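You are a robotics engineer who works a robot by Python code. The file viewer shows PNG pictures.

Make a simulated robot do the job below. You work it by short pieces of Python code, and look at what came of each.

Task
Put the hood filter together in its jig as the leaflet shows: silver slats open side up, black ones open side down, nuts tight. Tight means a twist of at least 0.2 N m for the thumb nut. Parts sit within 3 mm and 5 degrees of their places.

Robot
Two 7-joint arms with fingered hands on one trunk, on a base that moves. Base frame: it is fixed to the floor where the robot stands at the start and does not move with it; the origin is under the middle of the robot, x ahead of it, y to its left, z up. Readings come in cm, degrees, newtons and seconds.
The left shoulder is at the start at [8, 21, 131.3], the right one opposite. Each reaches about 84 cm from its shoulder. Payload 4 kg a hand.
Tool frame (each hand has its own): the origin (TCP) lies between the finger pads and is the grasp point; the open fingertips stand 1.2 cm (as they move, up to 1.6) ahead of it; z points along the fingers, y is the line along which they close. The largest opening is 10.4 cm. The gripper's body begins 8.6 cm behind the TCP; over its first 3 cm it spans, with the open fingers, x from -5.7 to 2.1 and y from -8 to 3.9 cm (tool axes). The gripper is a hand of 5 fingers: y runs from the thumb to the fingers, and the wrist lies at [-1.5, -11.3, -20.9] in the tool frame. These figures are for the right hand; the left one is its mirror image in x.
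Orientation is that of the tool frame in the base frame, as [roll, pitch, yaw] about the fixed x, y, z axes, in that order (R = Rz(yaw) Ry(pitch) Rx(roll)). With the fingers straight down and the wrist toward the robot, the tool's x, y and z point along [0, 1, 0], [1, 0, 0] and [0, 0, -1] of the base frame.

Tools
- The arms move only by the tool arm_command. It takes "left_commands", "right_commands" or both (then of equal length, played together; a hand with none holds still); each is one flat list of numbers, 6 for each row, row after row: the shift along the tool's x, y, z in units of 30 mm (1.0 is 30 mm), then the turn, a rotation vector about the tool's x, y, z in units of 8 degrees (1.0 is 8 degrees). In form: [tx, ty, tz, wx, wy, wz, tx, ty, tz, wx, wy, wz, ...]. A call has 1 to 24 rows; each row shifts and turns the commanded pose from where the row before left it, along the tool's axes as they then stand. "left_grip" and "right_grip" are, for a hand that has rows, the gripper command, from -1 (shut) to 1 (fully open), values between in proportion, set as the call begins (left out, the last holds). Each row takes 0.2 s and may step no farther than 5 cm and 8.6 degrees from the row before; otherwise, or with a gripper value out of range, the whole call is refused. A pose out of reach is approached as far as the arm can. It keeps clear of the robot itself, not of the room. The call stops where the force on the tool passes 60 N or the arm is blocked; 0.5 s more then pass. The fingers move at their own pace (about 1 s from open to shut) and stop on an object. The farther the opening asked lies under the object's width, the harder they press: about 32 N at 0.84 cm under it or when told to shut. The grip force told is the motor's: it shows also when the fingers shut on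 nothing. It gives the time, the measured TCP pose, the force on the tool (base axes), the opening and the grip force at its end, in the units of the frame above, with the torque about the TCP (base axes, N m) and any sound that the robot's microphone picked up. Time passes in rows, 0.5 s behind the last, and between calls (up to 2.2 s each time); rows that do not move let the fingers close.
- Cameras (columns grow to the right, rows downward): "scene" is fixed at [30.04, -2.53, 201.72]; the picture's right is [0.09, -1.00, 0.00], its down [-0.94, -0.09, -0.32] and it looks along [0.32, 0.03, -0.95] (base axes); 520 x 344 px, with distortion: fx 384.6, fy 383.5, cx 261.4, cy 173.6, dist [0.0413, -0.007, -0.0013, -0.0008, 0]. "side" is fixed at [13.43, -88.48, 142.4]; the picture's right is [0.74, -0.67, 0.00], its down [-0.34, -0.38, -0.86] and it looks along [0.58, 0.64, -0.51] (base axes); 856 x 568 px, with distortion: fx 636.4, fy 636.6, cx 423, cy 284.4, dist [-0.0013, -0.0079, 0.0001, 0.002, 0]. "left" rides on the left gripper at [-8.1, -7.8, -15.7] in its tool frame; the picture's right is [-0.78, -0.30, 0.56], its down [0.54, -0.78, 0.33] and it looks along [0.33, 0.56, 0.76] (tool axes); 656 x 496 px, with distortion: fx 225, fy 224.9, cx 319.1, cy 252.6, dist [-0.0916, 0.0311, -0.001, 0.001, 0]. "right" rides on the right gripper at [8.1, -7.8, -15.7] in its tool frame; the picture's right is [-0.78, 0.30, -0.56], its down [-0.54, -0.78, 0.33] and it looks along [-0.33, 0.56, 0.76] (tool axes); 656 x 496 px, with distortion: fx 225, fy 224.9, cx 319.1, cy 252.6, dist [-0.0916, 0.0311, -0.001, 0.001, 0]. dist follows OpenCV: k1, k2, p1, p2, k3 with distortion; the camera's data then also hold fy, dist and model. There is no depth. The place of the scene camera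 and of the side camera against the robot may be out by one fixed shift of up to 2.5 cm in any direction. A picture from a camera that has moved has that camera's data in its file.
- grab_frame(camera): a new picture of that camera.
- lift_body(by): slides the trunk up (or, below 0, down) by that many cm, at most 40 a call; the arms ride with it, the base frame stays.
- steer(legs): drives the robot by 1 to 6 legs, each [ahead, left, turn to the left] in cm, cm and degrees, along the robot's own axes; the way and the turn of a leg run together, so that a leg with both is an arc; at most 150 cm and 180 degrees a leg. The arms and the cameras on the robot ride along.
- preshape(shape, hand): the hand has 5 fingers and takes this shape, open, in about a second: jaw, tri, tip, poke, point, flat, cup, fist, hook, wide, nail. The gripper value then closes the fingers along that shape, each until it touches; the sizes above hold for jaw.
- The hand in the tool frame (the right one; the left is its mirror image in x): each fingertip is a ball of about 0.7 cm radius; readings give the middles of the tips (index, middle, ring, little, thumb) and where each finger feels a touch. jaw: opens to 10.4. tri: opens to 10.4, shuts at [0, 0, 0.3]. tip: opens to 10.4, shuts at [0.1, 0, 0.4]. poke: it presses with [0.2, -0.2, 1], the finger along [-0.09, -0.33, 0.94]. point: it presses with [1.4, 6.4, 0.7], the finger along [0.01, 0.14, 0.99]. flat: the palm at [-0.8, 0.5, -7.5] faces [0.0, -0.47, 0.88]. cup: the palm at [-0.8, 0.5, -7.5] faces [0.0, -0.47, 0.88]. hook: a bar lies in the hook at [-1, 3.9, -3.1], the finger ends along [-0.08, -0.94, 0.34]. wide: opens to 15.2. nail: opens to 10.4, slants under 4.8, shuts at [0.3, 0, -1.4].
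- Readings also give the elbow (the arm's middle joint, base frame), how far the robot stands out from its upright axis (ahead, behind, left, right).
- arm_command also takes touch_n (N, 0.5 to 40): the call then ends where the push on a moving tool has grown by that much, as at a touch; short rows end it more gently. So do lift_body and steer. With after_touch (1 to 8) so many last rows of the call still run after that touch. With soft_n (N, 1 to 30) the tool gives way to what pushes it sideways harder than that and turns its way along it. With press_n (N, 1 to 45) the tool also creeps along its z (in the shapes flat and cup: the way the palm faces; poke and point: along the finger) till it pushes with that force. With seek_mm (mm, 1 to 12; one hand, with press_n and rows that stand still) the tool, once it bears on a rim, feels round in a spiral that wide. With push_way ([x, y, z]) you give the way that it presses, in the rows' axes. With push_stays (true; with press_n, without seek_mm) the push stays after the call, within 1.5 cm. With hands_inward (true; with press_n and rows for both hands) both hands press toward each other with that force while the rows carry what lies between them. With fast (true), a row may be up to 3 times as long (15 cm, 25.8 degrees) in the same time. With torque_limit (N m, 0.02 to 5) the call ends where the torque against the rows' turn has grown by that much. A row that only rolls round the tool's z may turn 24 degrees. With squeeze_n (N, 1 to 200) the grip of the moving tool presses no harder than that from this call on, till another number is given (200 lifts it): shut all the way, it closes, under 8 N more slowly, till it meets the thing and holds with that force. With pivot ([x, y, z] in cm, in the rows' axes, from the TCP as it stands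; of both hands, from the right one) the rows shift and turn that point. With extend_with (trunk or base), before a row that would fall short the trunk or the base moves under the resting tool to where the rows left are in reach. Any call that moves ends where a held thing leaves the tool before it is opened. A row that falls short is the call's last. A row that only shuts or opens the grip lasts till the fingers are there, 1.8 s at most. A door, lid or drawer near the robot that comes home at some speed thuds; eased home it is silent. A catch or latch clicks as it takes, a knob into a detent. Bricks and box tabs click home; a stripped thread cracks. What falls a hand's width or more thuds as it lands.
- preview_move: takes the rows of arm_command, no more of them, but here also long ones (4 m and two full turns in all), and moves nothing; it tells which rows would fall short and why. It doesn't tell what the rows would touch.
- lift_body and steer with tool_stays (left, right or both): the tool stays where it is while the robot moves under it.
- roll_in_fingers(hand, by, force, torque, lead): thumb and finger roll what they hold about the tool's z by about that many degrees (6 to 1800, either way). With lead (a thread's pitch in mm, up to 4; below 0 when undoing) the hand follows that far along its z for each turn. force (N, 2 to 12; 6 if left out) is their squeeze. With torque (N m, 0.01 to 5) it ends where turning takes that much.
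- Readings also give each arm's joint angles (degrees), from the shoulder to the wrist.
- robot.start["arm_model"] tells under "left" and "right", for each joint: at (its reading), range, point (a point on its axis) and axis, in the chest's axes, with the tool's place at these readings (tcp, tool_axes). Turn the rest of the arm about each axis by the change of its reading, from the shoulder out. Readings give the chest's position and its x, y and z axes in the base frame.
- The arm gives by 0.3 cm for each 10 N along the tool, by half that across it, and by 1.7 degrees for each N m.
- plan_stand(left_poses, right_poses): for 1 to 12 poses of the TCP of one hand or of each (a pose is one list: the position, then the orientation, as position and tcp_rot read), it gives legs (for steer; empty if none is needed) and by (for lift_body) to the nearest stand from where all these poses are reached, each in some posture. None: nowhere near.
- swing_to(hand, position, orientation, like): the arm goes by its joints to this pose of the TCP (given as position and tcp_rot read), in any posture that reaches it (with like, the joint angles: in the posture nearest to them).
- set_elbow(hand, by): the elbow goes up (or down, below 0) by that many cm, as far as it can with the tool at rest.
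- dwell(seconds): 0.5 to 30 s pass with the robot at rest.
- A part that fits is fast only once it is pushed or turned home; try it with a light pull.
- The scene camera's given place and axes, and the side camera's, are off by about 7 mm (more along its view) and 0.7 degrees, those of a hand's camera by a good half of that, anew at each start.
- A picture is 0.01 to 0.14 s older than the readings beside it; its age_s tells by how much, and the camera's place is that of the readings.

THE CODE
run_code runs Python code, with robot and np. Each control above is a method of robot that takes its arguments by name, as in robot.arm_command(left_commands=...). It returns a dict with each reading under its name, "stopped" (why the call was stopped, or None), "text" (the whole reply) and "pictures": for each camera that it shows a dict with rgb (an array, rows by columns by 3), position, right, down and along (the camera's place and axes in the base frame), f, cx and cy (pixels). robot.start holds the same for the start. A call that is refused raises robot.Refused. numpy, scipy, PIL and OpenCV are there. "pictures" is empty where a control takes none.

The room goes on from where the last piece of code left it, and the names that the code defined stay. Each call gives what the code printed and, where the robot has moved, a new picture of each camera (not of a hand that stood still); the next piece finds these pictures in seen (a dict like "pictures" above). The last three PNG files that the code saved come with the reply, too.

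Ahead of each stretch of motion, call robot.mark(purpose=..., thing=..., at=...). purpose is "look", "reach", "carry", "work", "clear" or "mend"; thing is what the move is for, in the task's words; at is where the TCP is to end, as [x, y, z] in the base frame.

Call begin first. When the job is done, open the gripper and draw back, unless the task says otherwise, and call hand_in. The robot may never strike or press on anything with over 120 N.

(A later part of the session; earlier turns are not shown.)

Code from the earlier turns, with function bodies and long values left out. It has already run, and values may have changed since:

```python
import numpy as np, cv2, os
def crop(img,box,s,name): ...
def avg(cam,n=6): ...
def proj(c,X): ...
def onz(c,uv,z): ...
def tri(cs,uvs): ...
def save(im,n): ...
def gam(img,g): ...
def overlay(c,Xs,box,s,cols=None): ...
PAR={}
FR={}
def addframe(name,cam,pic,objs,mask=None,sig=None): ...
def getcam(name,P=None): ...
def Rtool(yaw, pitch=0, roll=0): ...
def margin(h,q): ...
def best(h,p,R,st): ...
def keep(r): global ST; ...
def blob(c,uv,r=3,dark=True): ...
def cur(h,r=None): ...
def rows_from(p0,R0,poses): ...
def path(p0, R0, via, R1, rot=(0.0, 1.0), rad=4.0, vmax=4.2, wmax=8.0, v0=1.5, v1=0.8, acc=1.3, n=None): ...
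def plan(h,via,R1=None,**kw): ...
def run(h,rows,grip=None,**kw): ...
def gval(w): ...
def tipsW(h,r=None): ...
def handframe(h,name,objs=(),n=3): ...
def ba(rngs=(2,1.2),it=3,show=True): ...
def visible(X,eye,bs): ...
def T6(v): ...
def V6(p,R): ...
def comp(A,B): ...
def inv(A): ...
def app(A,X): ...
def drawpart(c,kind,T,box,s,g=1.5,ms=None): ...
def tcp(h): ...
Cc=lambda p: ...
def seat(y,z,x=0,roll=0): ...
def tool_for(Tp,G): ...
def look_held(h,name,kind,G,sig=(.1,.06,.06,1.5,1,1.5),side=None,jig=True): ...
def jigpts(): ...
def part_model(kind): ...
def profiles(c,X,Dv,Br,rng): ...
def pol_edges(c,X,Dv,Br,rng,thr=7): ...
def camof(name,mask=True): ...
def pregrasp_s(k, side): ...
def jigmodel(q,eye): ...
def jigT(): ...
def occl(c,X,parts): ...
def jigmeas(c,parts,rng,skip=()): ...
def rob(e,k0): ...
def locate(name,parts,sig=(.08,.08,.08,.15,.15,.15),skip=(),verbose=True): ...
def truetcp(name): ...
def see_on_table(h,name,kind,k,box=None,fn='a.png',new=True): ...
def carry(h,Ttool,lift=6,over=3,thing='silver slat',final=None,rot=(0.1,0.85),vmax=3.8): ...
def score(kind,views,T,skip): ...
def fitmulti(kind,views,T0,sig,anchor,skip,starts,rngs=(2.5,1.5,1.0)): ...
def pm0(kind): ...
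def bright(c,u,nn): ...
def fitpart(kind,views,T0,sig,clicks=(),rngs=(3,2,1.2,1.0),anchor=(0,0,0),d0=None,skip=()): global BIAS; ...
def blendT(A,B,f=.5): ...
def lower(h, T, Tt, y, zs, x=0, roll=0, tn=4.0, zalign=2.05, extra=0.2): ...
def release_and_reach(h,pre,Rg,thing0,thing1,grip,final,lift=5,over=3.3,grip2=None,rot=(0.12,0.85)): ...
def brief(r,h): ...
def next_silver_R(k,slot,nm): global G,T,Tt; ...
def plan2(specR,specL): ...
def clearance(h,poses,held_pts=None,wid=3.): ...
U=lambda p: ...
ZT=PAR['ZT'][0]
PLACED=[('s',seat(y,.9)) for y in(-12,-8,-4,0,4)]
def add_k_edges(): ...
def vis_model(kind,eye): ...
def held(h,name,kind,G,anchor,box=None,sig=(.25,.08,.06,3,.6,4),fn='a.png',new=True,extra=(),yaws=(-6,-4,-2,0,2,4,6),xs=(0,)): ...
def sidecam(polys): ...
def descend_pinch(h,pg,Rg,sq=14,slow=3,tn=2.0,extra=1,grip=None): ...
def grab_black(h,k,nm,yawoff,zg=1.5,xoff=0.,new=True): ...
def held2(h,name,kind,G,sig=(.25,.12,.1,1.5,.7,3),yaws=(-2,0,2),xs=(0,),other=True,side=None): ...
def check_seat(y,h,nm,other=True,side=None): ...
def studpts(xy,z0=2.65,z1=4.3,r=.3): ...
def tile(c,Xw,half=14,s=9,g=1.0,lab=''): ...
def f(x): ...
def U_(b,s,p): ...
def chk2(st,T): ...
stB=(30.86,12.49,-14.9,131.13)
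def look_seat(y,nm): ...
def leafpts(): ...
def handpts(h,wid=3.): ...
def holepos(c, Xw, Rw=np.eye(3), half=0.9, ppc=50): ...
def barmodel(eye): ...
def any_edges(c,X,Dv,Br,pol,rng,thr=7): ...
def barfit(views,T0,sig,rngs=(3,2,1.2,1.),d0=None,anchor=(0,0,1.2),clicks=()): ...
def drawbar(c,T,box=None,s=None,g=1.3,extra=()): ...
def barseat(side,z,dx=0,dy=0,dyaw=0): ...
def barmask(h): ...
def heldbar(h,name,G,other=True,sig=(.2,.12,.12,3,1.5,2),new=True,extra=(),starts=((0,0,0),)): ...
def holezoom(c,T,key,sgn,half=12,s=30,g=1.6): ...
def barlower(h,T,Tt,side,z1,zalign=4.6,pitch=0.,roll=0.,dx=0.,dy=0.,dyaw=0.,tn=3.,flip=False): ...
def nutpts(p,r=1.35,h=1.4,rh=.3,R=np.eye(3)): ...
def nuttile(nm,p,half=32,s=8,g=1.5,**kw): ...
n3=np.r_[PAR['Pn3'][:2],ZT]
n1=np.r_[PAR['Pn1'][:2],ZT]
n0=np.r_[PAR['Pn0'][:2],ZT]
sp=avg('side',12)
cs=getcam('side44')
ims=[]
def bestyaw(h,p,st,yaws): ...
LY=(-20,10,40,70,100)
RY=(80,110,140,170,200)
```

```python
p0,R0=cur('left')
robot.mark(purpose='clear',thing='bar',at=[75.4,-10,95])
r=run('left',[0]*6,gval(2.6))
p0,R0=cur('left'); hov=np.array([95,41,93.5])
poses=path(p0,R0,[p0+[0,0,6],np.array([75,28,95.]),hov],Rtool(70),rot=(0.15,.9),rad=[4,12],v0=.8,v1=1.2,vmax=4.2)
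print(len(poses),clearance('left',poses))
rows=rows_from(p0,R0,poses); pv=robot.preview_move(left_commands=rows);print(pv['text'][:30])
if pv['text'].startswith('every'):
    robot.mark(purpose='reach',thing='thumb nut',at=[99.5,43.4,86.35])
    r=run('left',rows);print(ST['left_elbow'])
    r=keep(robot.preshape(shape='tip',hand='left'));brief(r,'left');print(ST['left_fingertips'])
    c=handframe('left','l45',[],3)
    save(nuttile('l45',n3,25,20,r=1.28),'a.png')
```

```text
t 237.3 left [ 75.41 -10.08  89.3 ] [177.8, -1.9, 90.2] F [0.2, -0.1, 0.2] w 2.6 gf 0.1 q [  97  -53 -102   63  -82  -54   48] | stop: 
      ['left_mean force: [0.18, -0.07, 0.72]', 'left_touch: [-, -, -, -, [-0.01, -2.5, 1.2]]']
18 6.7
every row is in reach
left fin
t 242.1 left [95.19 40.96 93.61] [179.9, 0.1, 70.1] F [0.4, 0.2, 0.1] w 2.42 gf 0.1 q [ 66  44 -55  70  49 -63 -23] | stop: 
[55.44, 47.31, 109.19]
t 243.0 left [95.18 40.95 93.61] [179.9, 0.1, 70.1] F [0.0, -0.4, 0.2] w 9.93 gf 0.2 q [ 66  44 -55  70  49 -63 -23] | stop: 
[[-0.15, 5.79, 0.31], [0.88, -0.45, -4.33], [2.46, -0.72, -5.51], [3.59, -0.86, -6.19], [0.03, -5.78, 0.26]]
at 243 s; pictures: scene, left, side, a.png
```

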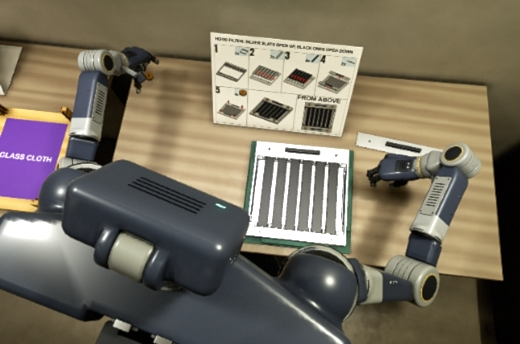

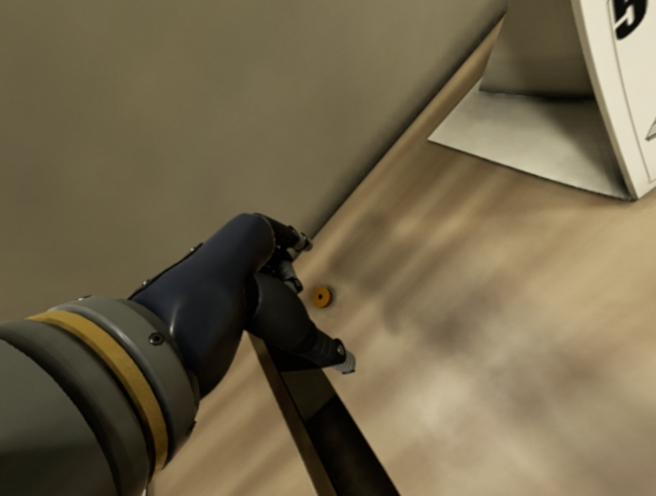

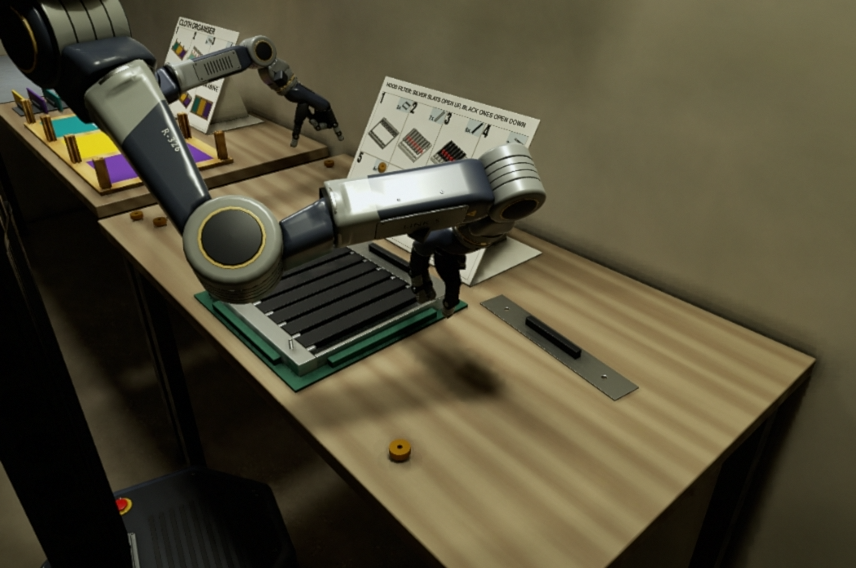

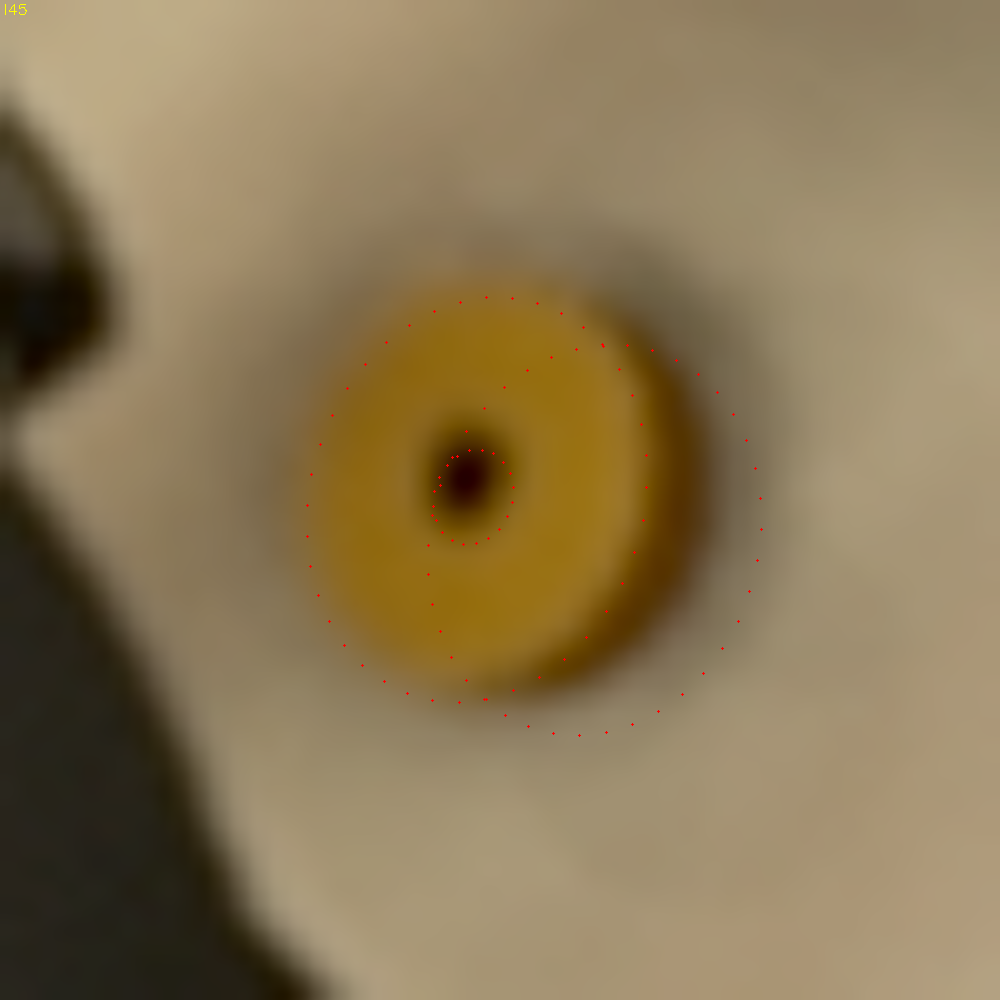

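```python
def nuthole(c,guess,r=4):
    u=blob(c,proj(c,np.array(guess,float)),r); u=blob(c,u,r); return u
cs_=[getcam(n) for n in('l41','l41g','l45')]
us=[nuthole(c,np.r_[n3[:2]+[-.1,0],ZT+1.35],r) for c,r in zip(cs_,(7,7,5))]
P3=tri(cs_,us);print(P3,P3[2]-ZT,[onz(c,u,ZT+1.3) for c,u in zip(cs_,us)])
P3=onz(cs_[2],us[2],ZT+1.33)
p0,R0=cur('left'); pre=np.r_[P3[:2],ZT+3.4]
r=run('left',plan('left',[pre+[0,0,2],pre],Rtool(70),rad=[1.8],v0=1.,v1=.5,vmax=2),gval(3.9));print(ST['left_fingertips'])
c=handframe('left','l46',[],4)
u=nuthole(c,P3,6);print(onz(c,u,ZT+1.33),tri(cs_+[c],us+[u]))
save(overlay(c,[nutpts(np.r_[P3[:2],ZT],r=1.28,h=1.33),tipsW('left')[[0,4]]],(280,235,370,345),11),'a.png')
```

```text
[100.02  43.58  85.61] 0.6266421511670615 [array([99.32, 43.51, 86.29]), array([99.4 , 43.42, 86.29]), array([99.68, 43.42, 86.29])]
t 244.7 left [99.86 43.29 88.15] [-179.8, -0.2, 69.6] F [0.1, -0.7, -0.3] w 3.67 gf 0.1 q [ 55  50 -50  45  57 -52 -36] | stop: 
[[-0.02, 2.64, 0.4], [0.93, -0.34, -4.69], [2.46, -0.72, -5.51], [3.59, -0.83, -6.08], [0.01, -2.81, 0.33]]
[99.49 43.35 86.32] [99.88 43.54 85.75]
at 245 s; pictures: scene, left, side, a.png
```

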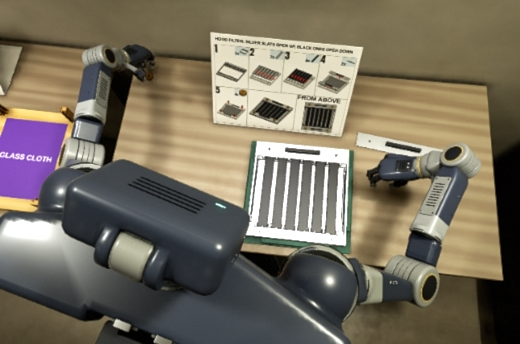

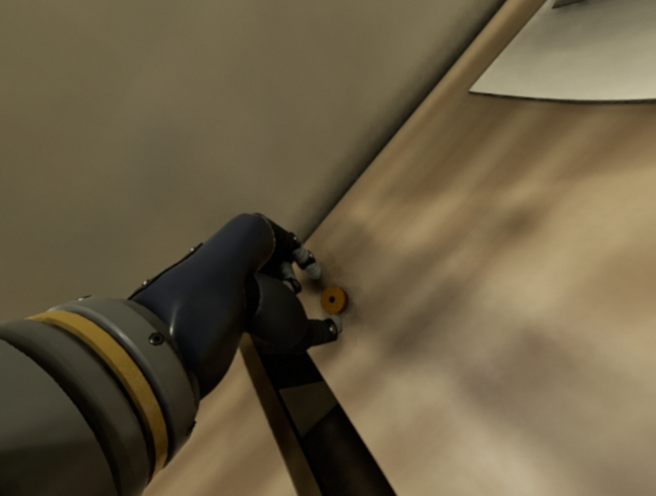

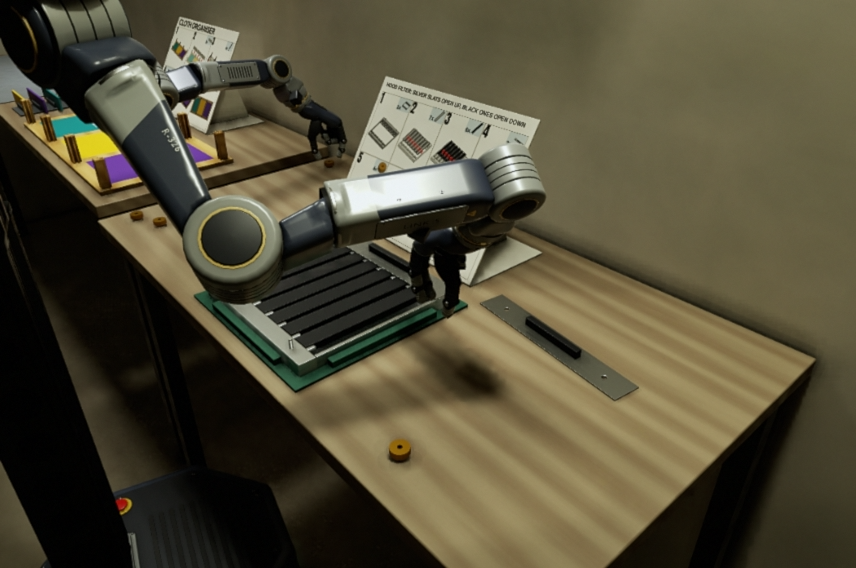

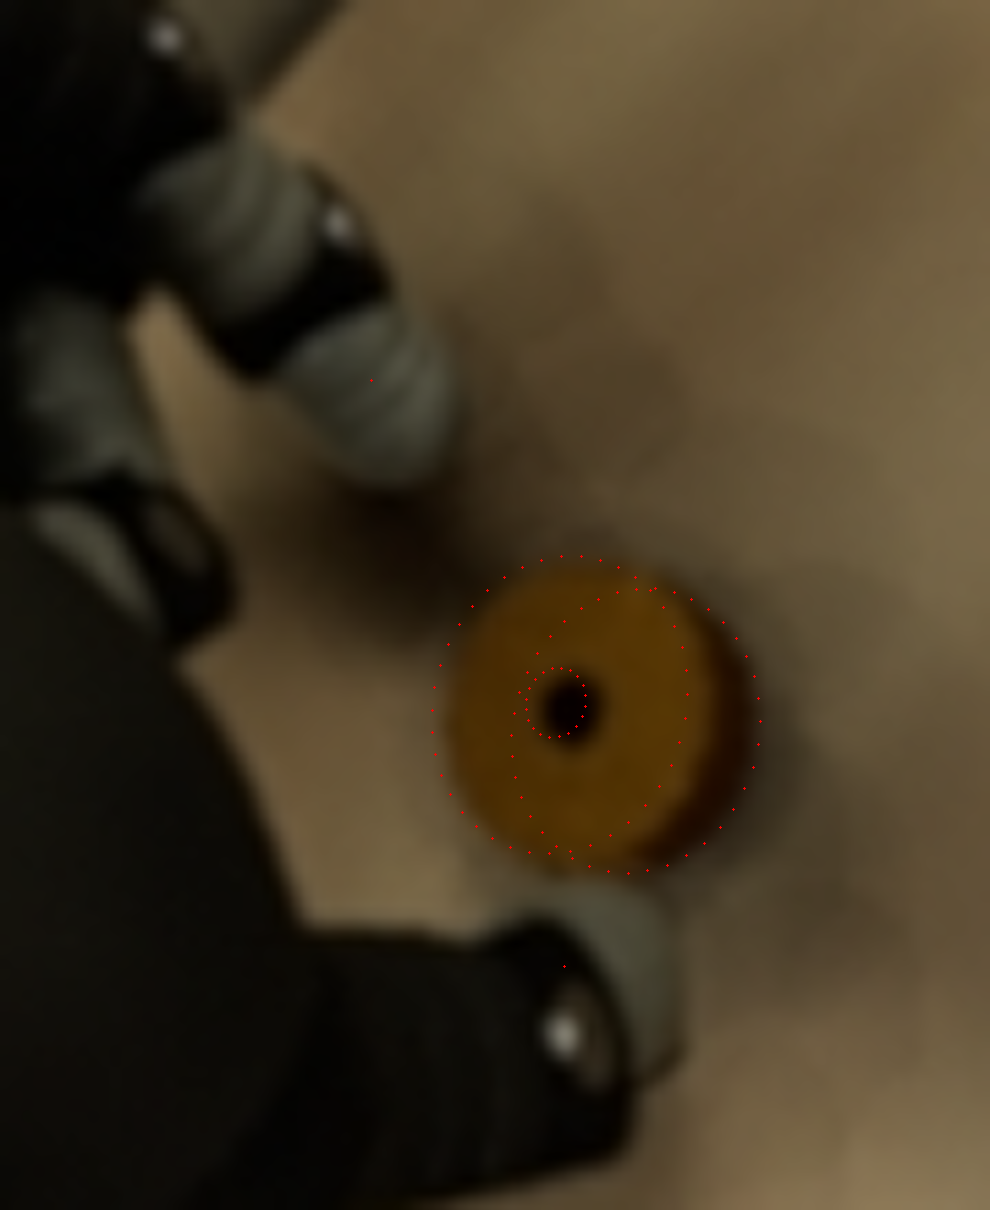

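```python
NH=1.38
P3=onz(c,u,ZT+NH);print(P3,app(inv(cur('left')),P3))
ok=descend_pinch('left',np.r_[P3[:2],ZT+1.38],Rtool(70),sq=7,extra=0)
print(ok,ST['left_fingertips'])
c=handframe('left','l46g',[],4)
u=nuthole(c,P3,7);Pn=onz(c,u,ZT+NH);Gn=app(inv(cur('left')),Pn);print(Pn,Gn)
save(overlay(dict(c,rgb=gam(c['rgb'],1.6)),[nutpts(np.r_[Pn[:2],ZT],r=1.28,h=NH),tipsW('left')[[0,4]]],(280,235,370,345),11),'a.png')
```

```text
[99.46 43.33 86.37] [-0.1  -0.38  1.79]
t 246.7 left [99.3  43.4  86.37] [179.6, 0.1, 70.1] F [-0.2, 0.3, -0.9] w 3.81 gf 0.0 q [ 55  48 -50  44  57 -49 -38] | stop: 
t 248.2 left [99.31 43.38 86.41] [179.6, 0.1, 70.1] F [0.1, -1.0, -0.6] w 2.09 gf 7.6 q [ 55  48 -50  44  57 -50 -38] | stop: 
      ['left_mean force: [0.01, -0.04, 0.4]', 'left_touch: [[-0.18, 1.05, 0.35], -, -, -, [0.01, -1.41, 0.23]]']
True [[-0.1, 1.56, 0.42], [0.89, -0.28, -5.18], [2.46, -0.69, -6.0], [3.6, -0.66, -6.58], [0.01, -2.1, 0.26]]
[99.04 43.43 86.37] [-0.05 -0.27  0.04]
at 248 s; pictures: scene, left, side, a.png
```

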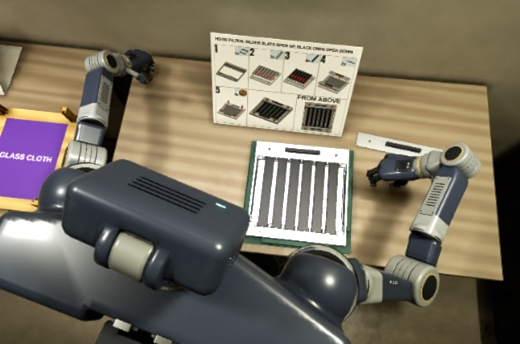

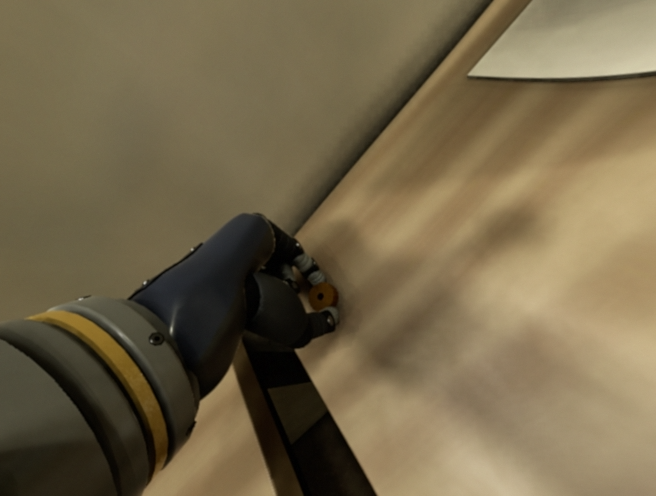

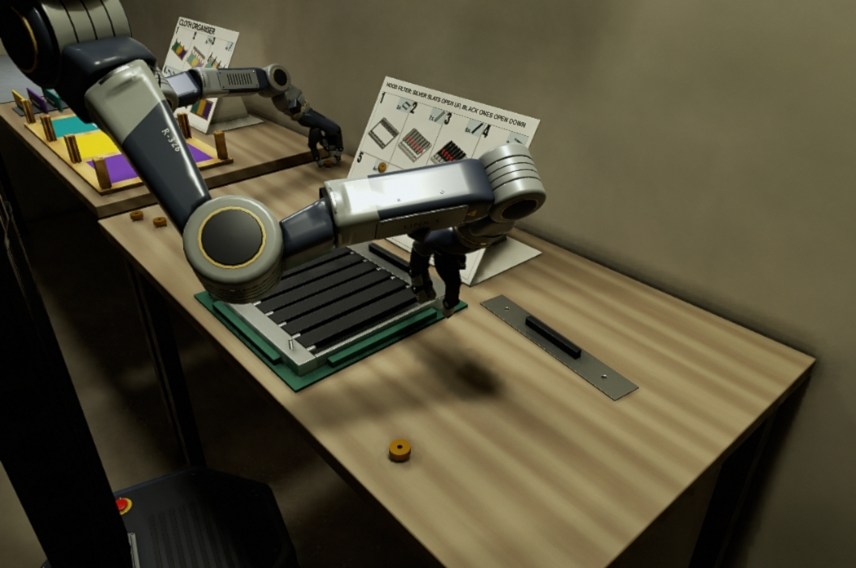

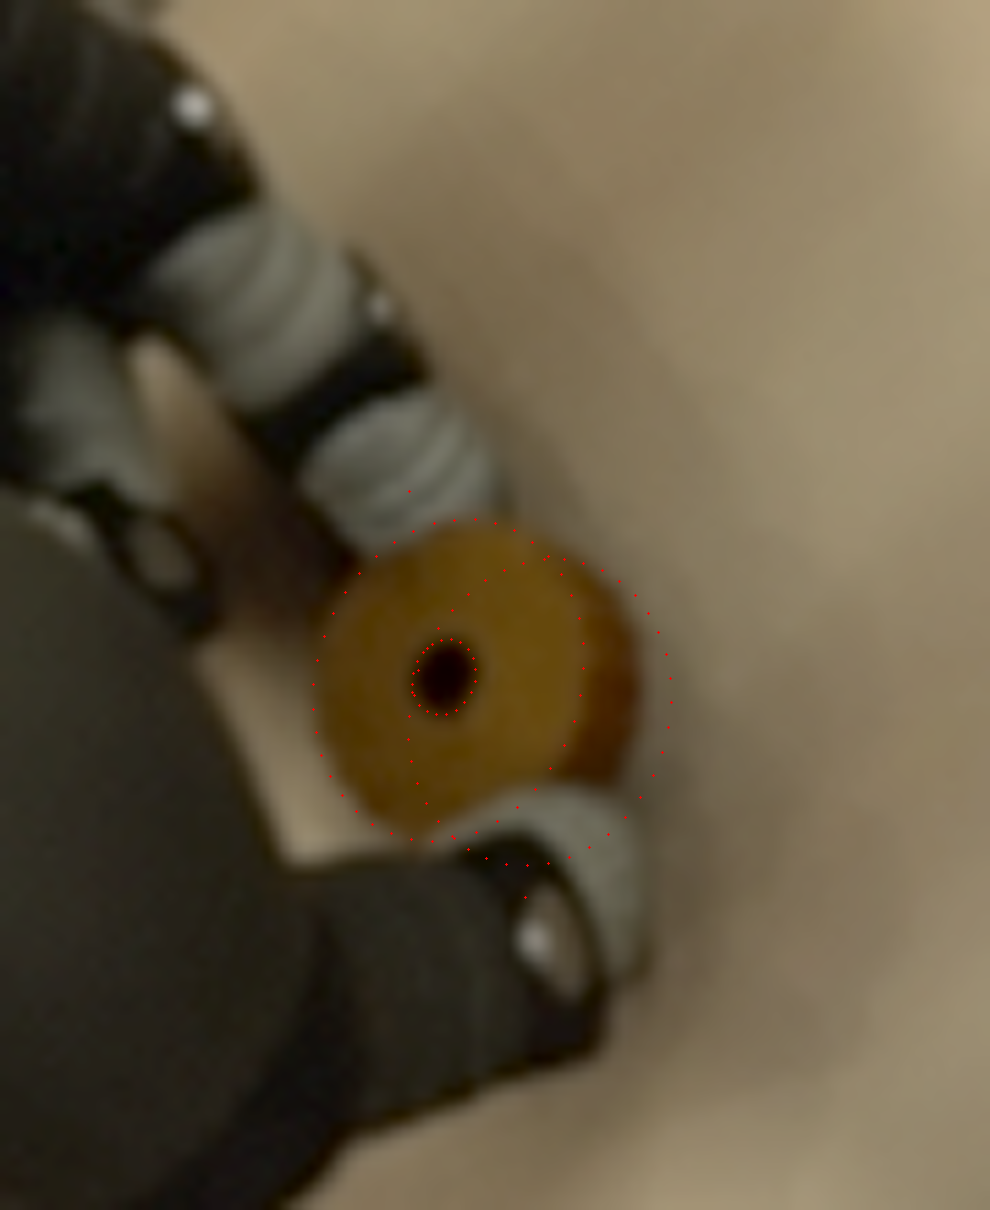

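```python
p0,R0=cur('left')
robot.mark(purpose='carry',thing='thumb nut',at=[75.6,0.6,90.6])
r=run('left',plan('left',[p0+[0,0,5],np.array([96,40,94.])],Rtool(55),rot=(.3,1),rad=[3.5],v0=.7,v1=1.2,vmax=3))
if r['left_grip_width']>1.7:
    r=keep(robot.steer(legs=[[-13.4,-15.9,10.9]]));brief(r,'left');brief(r,'right');print(r['robot x, y, heading'],r['chest position'])
```

```text
t 249.7 left [95.95 40.2  93.87] [-179.8, -0.1, 55.2] F [-0.3, -0.5, -0.1] w 2.06 gf 7.0 q [ 62  49 -52  62  60 -66 -41] | stop: 
      ['left_touch: [[-0.09, 1.06, 0.47], -, -, -, [0.01, -1.38, 0.21]]']
t 252.0 left [73.77 38.56 93.96] [-179.9, 0.0, 66.0] F [-0.2, 0.3, 0.5] w 2.06 gf 7.4 q [ 62  49 -52  61  60 -66 -41] | stop: 
      ['left_touch: [[-0.1, 1.06, 0.36], -, -, -, [-0.06, -1.49, 0.32]]']
t 252.0 right [ 56.83 -39.22  94.78] [179.7, -0.5, -177.3] F [0.7, 1.0, 0.2] w 3.14 gf 0.1 q [  61   54  -62   62   82 -103 -102] | stop: 
[14.7, -1.0, -4.2] [14.82, -0.89, 130.99]
at 252 s; pictures: scene, right, left, side
```

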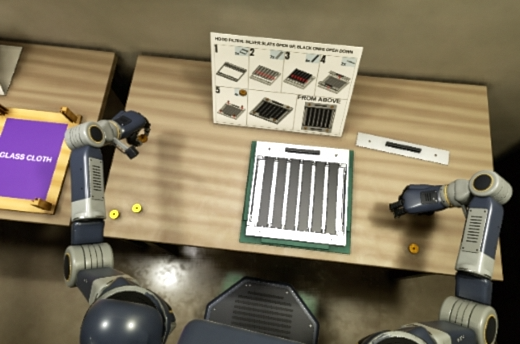

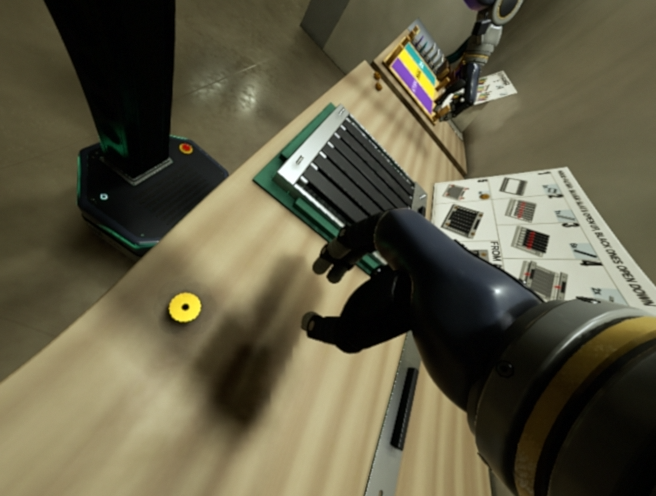

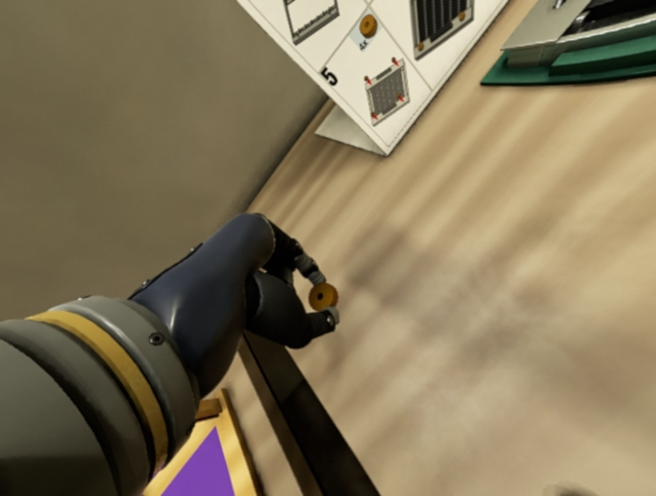

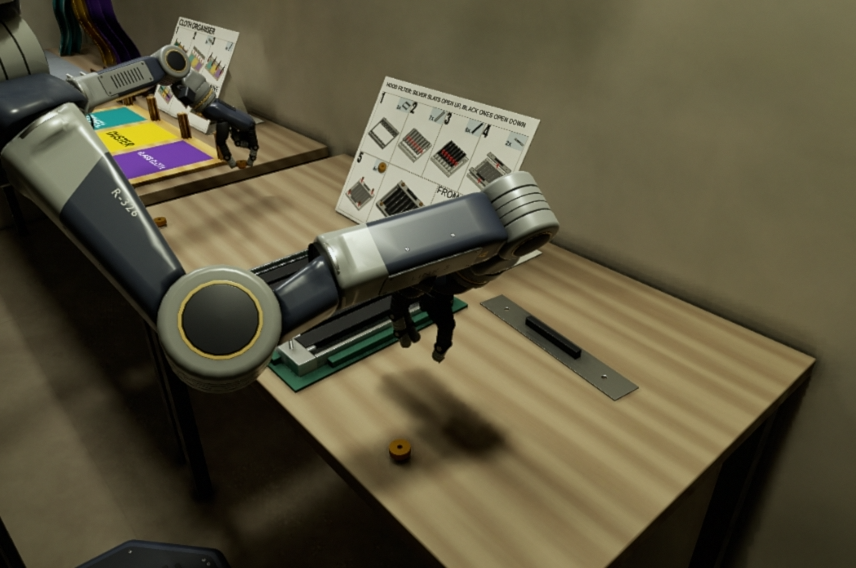

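```python
stC=(14.7,-1.0,-4.2,130.99)
handframe('right','r47',[],4); c47=locate('r47',PLACED)
u=nuthole(c47,PAR['Pn0'],7); print('n0',onz(c47,u,ZT+NH))
Tb=T6([*PAR['bR'][:2],ZT,0,0,PAR['bR'][2]])
T,d,ms,sc=barfit([getcam('r21'),getcam('r21g')],Tb,[.3,.3,.03,.1,.05,1.]);print(d,V6(*T))
PAR['bR']=V6(*T)[[0,1,5]]
pre=np.r_[PAR['bR'][:2],ZT+4.2]
a=plan2(([pre+[0,0,4],pre],Rtool(PAR['bR'][2]),dict(rot=(0,.85),rad=[3.5],v0=1.2,v1=.7,vmax=4)),([np.array([69,13,95.])],Rtool(25),dict(rot=(0,1),v0=1.,v1=.8,vmax=3)))
pv=robot.preview_move(**a);print(pv['text'][:200],len(a['right_commands'])//6)
if pv['text'].startswith('every'):
    robot.mark(purpose='reach',thing='bar',at=[float(pre[0]),float(pre[1]),86.55])
    r=keep(robot.arm_command(**a));brief(r,'right');brief(r,'left')
    c=handframe('right','r48',[],3)
    T,d,ms,sc=barfit([c],T,[.3,.3,.03,.1,.05,1.]);print(d,V6(*T),sc)
    save(drawbar(c,T),'a.png')
```

```text
locate r47 [-0.08  0.03 -0.03  0.06 -0.05 -0.04] n 135 med 0.15
n0 [ 48.39 -44.11  86.37]
[ 0.02  0.17  0.01 -0.    0.01 -0.14  0.21  0.25 -0.1   0.05] [ 80.32 -41.94  85.    -0.     0.01  81.24]
every row is in reach
left fingertips at the last pose, as now bent (base frame): [[69.5, 11.5, 94.5], [69.6, 13.4, 100.8], [71.1, 14.4, 101.5], [72.1, 14.9, 102.0], [68.2, 14.7, 94.6]]
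right fingerti 15
t 255.9 right [ 80.27 -41.96  89.24] [179.6, 0.0, 81.5] F [0.1, -0.2, 0.0] w 3.16 gf 0.1 q [ 34  55 -53  39  41 -45   0] | stop: 
t 255.9 left [68.89 12.84 94.89] [-179.8, 0.2, 25.3] F [0.2, -0.6, -0.2] w 1.94 gf 6.7 q [ 46  44 -61  79  65 -75 -47] | stop: 
      ['left_touch: [[-0.07, 1.12, 0.45], -, -, -, [-0.11, -1.39, 0.25]]']
[ 0.01 -0.13  0.    0.01 -0.    0.03 -0.05  0.14] [ 80.45 -41.96  85.     0.01   0.01  81.28] 916.3127834472543
at 256 s; pictures: scene, right, left, side, a.png
```

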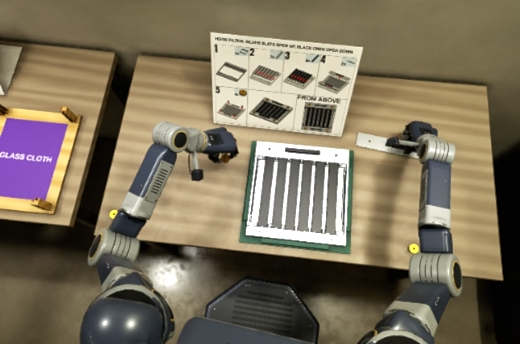

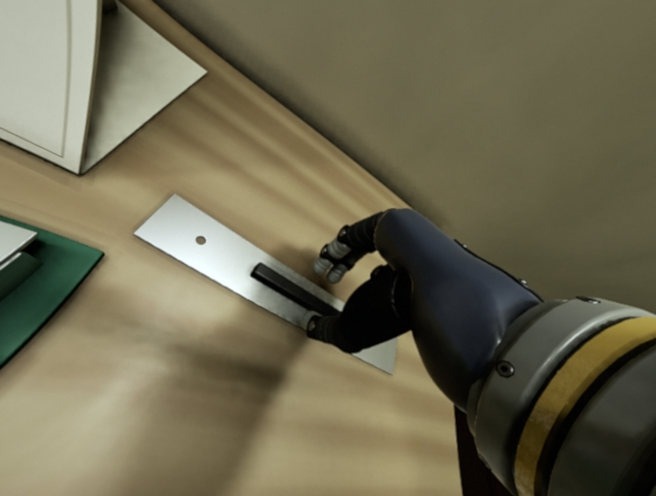

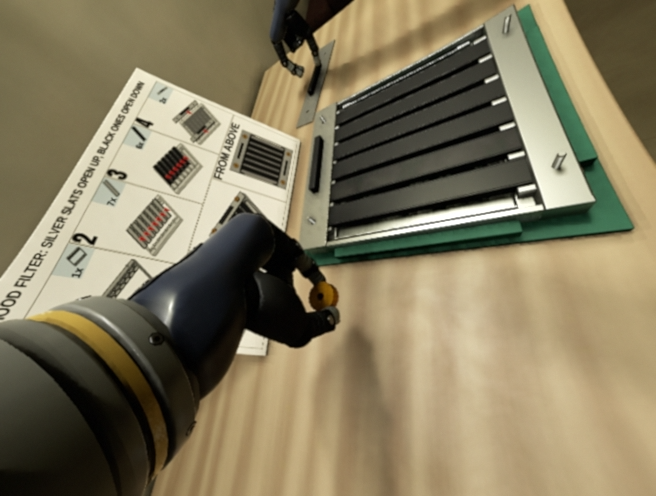

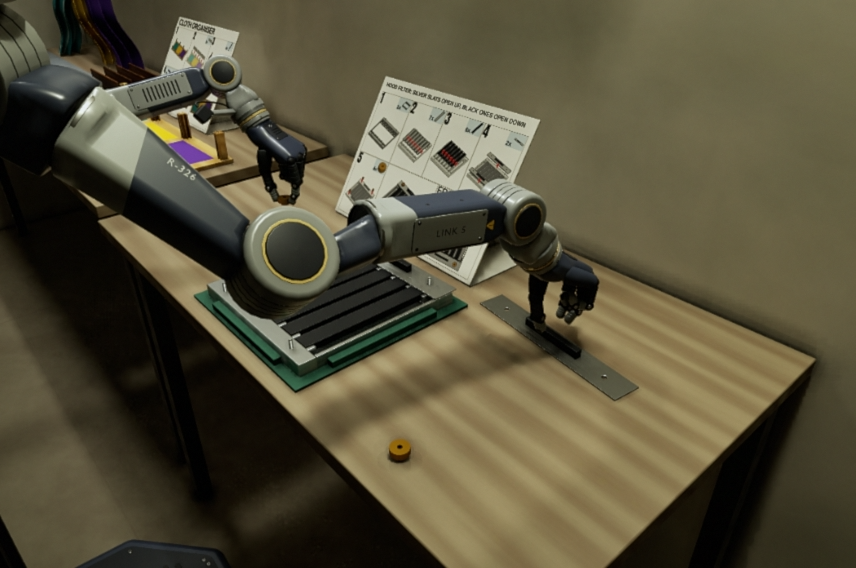

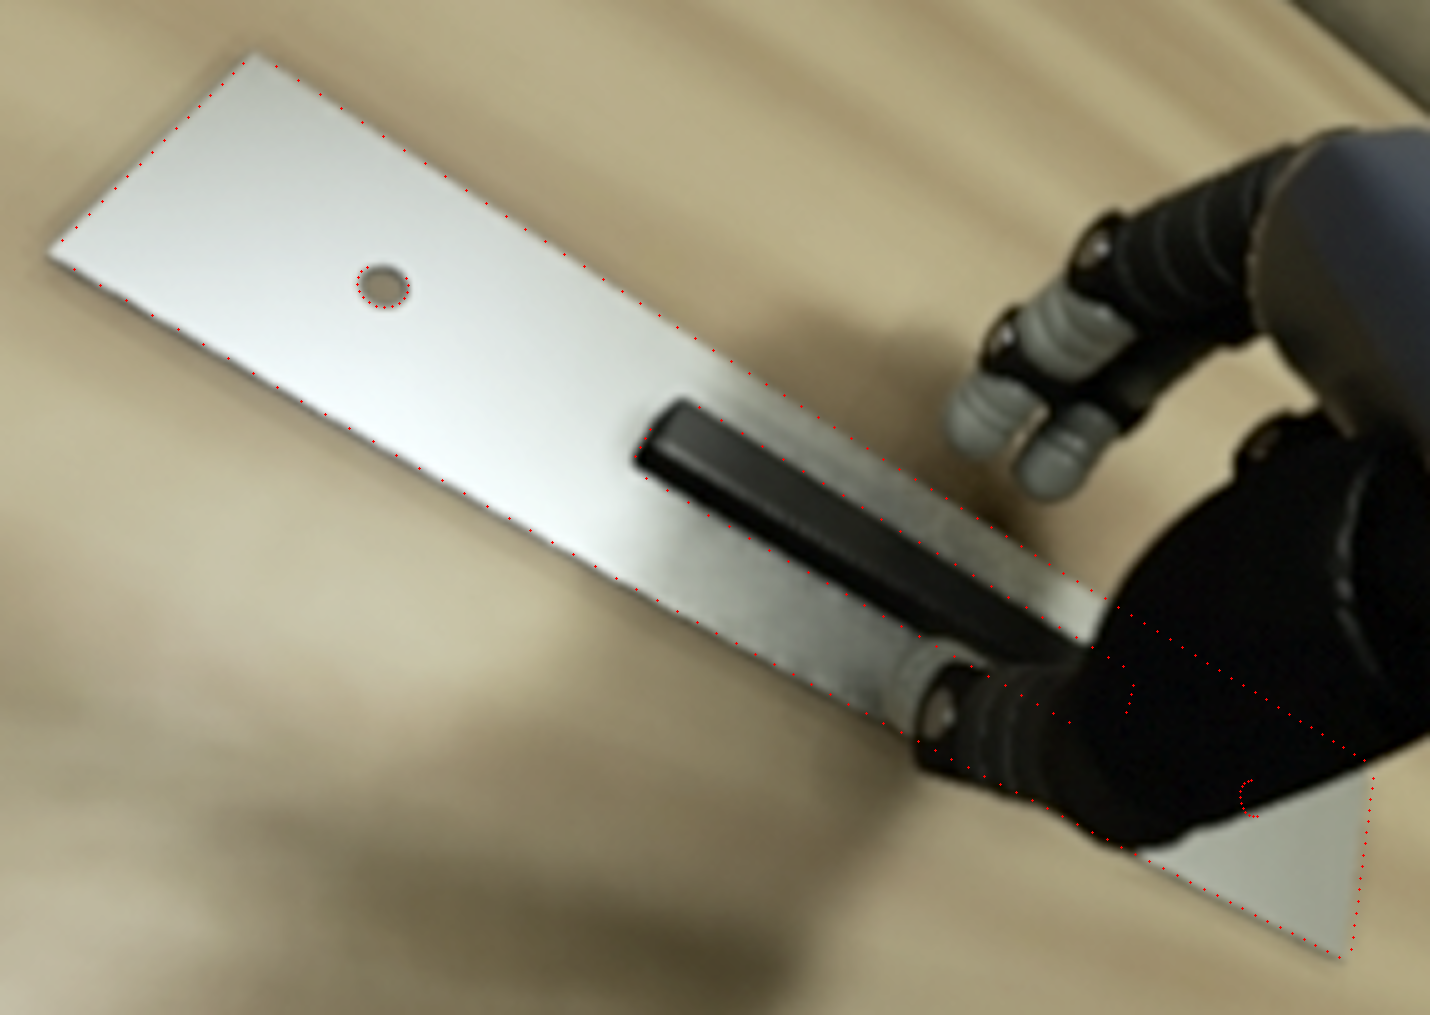

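```python
pg=app(T,[0,-0.2,1.55])
ok=descend_pinch('right',pg,Rtool(V6(*T)[5]),sq=20,extra=0,grip=gval(2.3))
print(ok,ST['right_fingertips'])
handframe('right','r48g',[],4);FR['r48g']['mask']=barmask('right');c=getcam('r48g')
T,d,ms,sc=barfit([c],T,[.3,.3,.05,.1,.05,1.5]);print(d,V6(*T),sc,len(ms[0][1]))
Gb=comp(inv(FR['r48g']['tcp']),T);print(V6(*Gb))
save(drawbar(c,T),'a.png')
Tt_=tool_for(barseat('N',5.3),Gb);print(V6(*Tt_))
p0,R0=cur('right');tgt,Rg=Tt_
poses=path(p0,R0,[p0+[0,0,6.5],np.array([62,-34,94.3]),tgt+[0,0,2.6],tgt],Rg,rot=(0.1,.8),rad=[4,12,2.3],v0=.6,v1=.5,vmax=3.5,acc=1.0)
hb=app(Gb,np.array([[x,y,0.1] for x in np.linspace(-14.6,14.6,20) for y in(-2.4,2.4)]))
print(len(poses),[float(clearance('right',[T_],hb,1.2)) for T_ in poses]);print(np.array([p for p,R in poses]).round(1).tolist())
rows=rows_from(p0,R0,poses); pv=robot.preview_move(right_commands=rows+[0,0,.9,0,0,0]);print(pv['text'][:400])
```

```text
t 257.8 right [ 80.94 -41.87  86.58] [-179.6, 0.3, 81.0] F [0.1, -0.1, 0.4] w 2.24 gf 0.1 q [ 30  56 -51  31  42 -40  -2] | stop: 
t 259.3 right [ 80.87 -42.03  86.63] [-179.7, 0.2, 80.9] F [0.7, -0.3, -0.1] w 0.78 gf 20.1 q [ 31  56 -51  31  42 -40  -2] | stop: 
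      ['right_mean force: [-0.14, -0.02, 0.14]', 'right_touch: [[0.88, 0.51, 0.41], [-0.91, 0.54, 0.32], -, -, [0.06, -0.69, 0.17]]']
True [[0.87, 0.99, 0.41], [-0.94, 1.02, 0.35], [-2.5, -0.65, -6.03], [-3.65, -0.73, -6.58], [-0.06, -1.17, 0.27]]
[ 0.12 -0.28  0.01  0.01 -0.01 -0.24 -0.02  0.17] [ 80.75 -41.88  85.01   0.01   0.    81.04] 854.949290093658 171
[  0.13  -0.13   1.62 179.71   0.2   -0.14]
[  48.98   -9.46   91.9  -179.71    0.2    88.52]
19 [5.1, 5.3, 4.9, 5.7, 7.7, 10.3, 13.0, 15.7, 18.3, 20.6, 22.8, 24.7, 26.4, 28.1, 29.6, 31.2, 32.3, 32.5, 32.3]
[[80.9, -42.0, 87.7], [80.8, -42.0, 89.7], [79.8, -41.6, 92.3], [77.0, -40.4, 93.4], [74.0, -39.1, 93.6], [70.9, -37.8, 93.7], [68.0, -36.2, 93.9], [65.3, -34.4, 94.1], [62.8, -32.2, 94.2], [60.5, -29.7, 94.3], [58.6, -27.1, 94.3], [56.8, -24.2, 94.4], [55.3, -21.3, 94.4], [53.7, -18.4, 94.4], [52.1, -15.4, 94.5], [50.6, -12.5, 94.5], [49.4, -10.3, 94.2], [49.0, -9.5, 92.7], [49.0, -9.5, 91.9]]
every row is in reach
right fingertips at the last pose, as now bent (base frame): [[49.8, -8.5, 88.8], [49.8, -10.3, 88.9], [48.1, -11.9, 95.2], [48.0, -13.0, 95.8], [47.6, -9.4, 89.0]]
at 259 s; pictures: scene, right, side, a.png
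```

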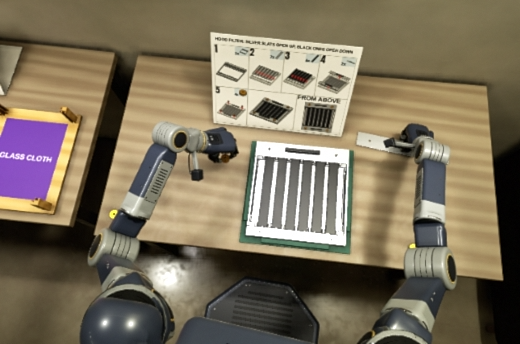

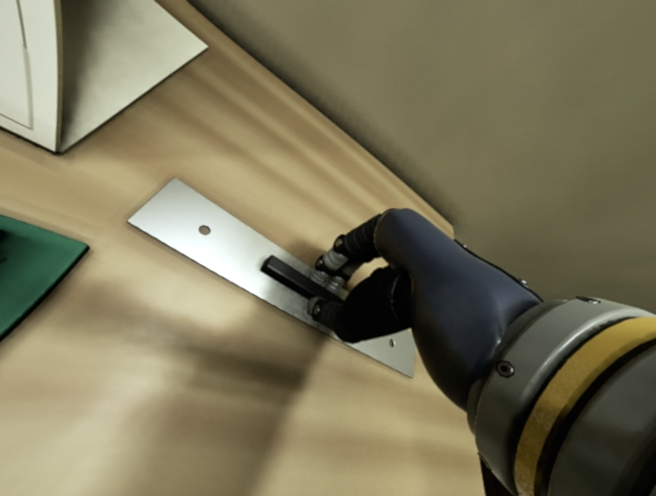

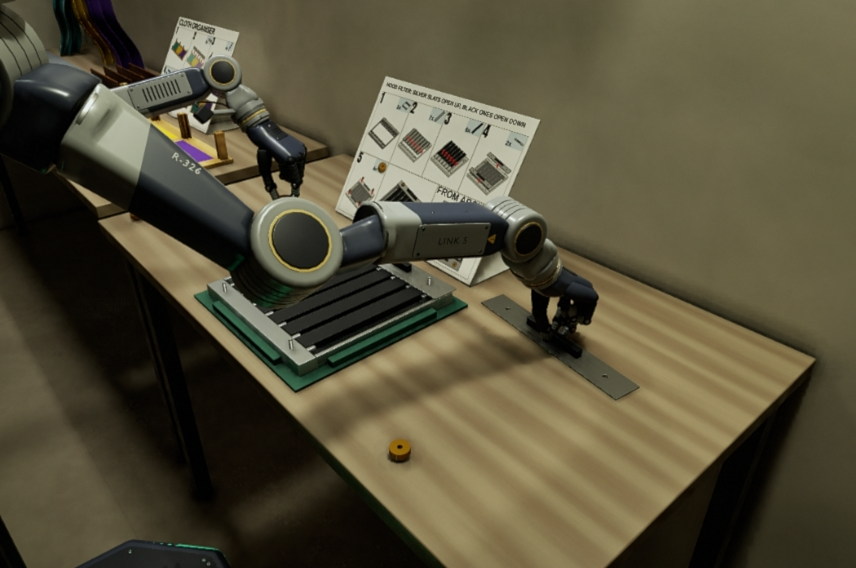

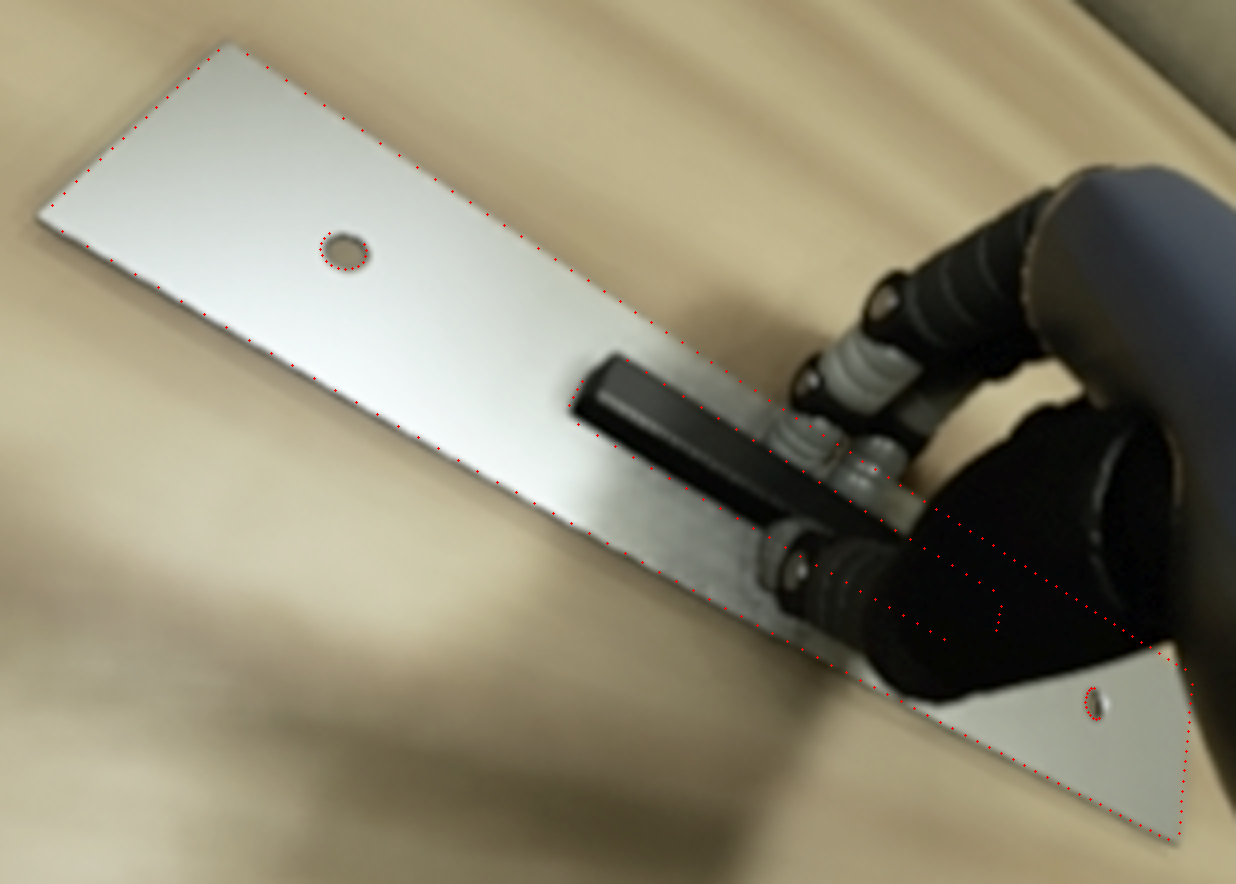

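```python
robot.mark(purpose='carry',thing='bar',at=[49,-9.5,89.3])
r=run('right',rows);print(ST['right_elbow'])
T,Tt,G=heldbar('right','r49',Gb,starts=((0,0,0),(0,0,1.5),(0,0,-1.5),(0,1.5,0),(0,-1.5,0)))
c=getcam('r49');save(np.hstack([holezoom(c,T,'NL',1),holezoom(c,T,'NR',-1)]),'c.png')
```

```text
t 265.2 right [48.91 -9.27 91.8 ] [-179.6, -0.1, 88.4] F [0.2, 0.2, -0.8] w 0.76 gf 19.7 q [ 17 -18 -46 118 -27 -71  22] | stop: 
      ['right_touch: [[0.74, 0.54, 0.4], [-0.92, 0.48, 0.31], -, -, [-0.06, -0.64, 0.25]]']
[10.37, -19.89, 102.93]
locate r49 [-0.05 -0.01  0.02 -0.02 -0.09 -0.05] n 62 med 0.12
locate r49o [-0.01  0.22 -0.07 -0.03 -0.01  0.02] n 106 med 0.12
d [-0.14 -0.04  0.16  2.86 -0.43  0.77 -0.01  0.15  0.02  0.19] sc [1135, 1082, 1078, 1007, 770] [133, 108]
in jig [-13.33   0.15   5.3    3.04  -0.79  90.72] holes [[-13.2, -10.45, 5.16], [-13.47, 10.75, 5.45]]
at 265 s; pictures: scene, right, side, a.png, b.png, c.png
```

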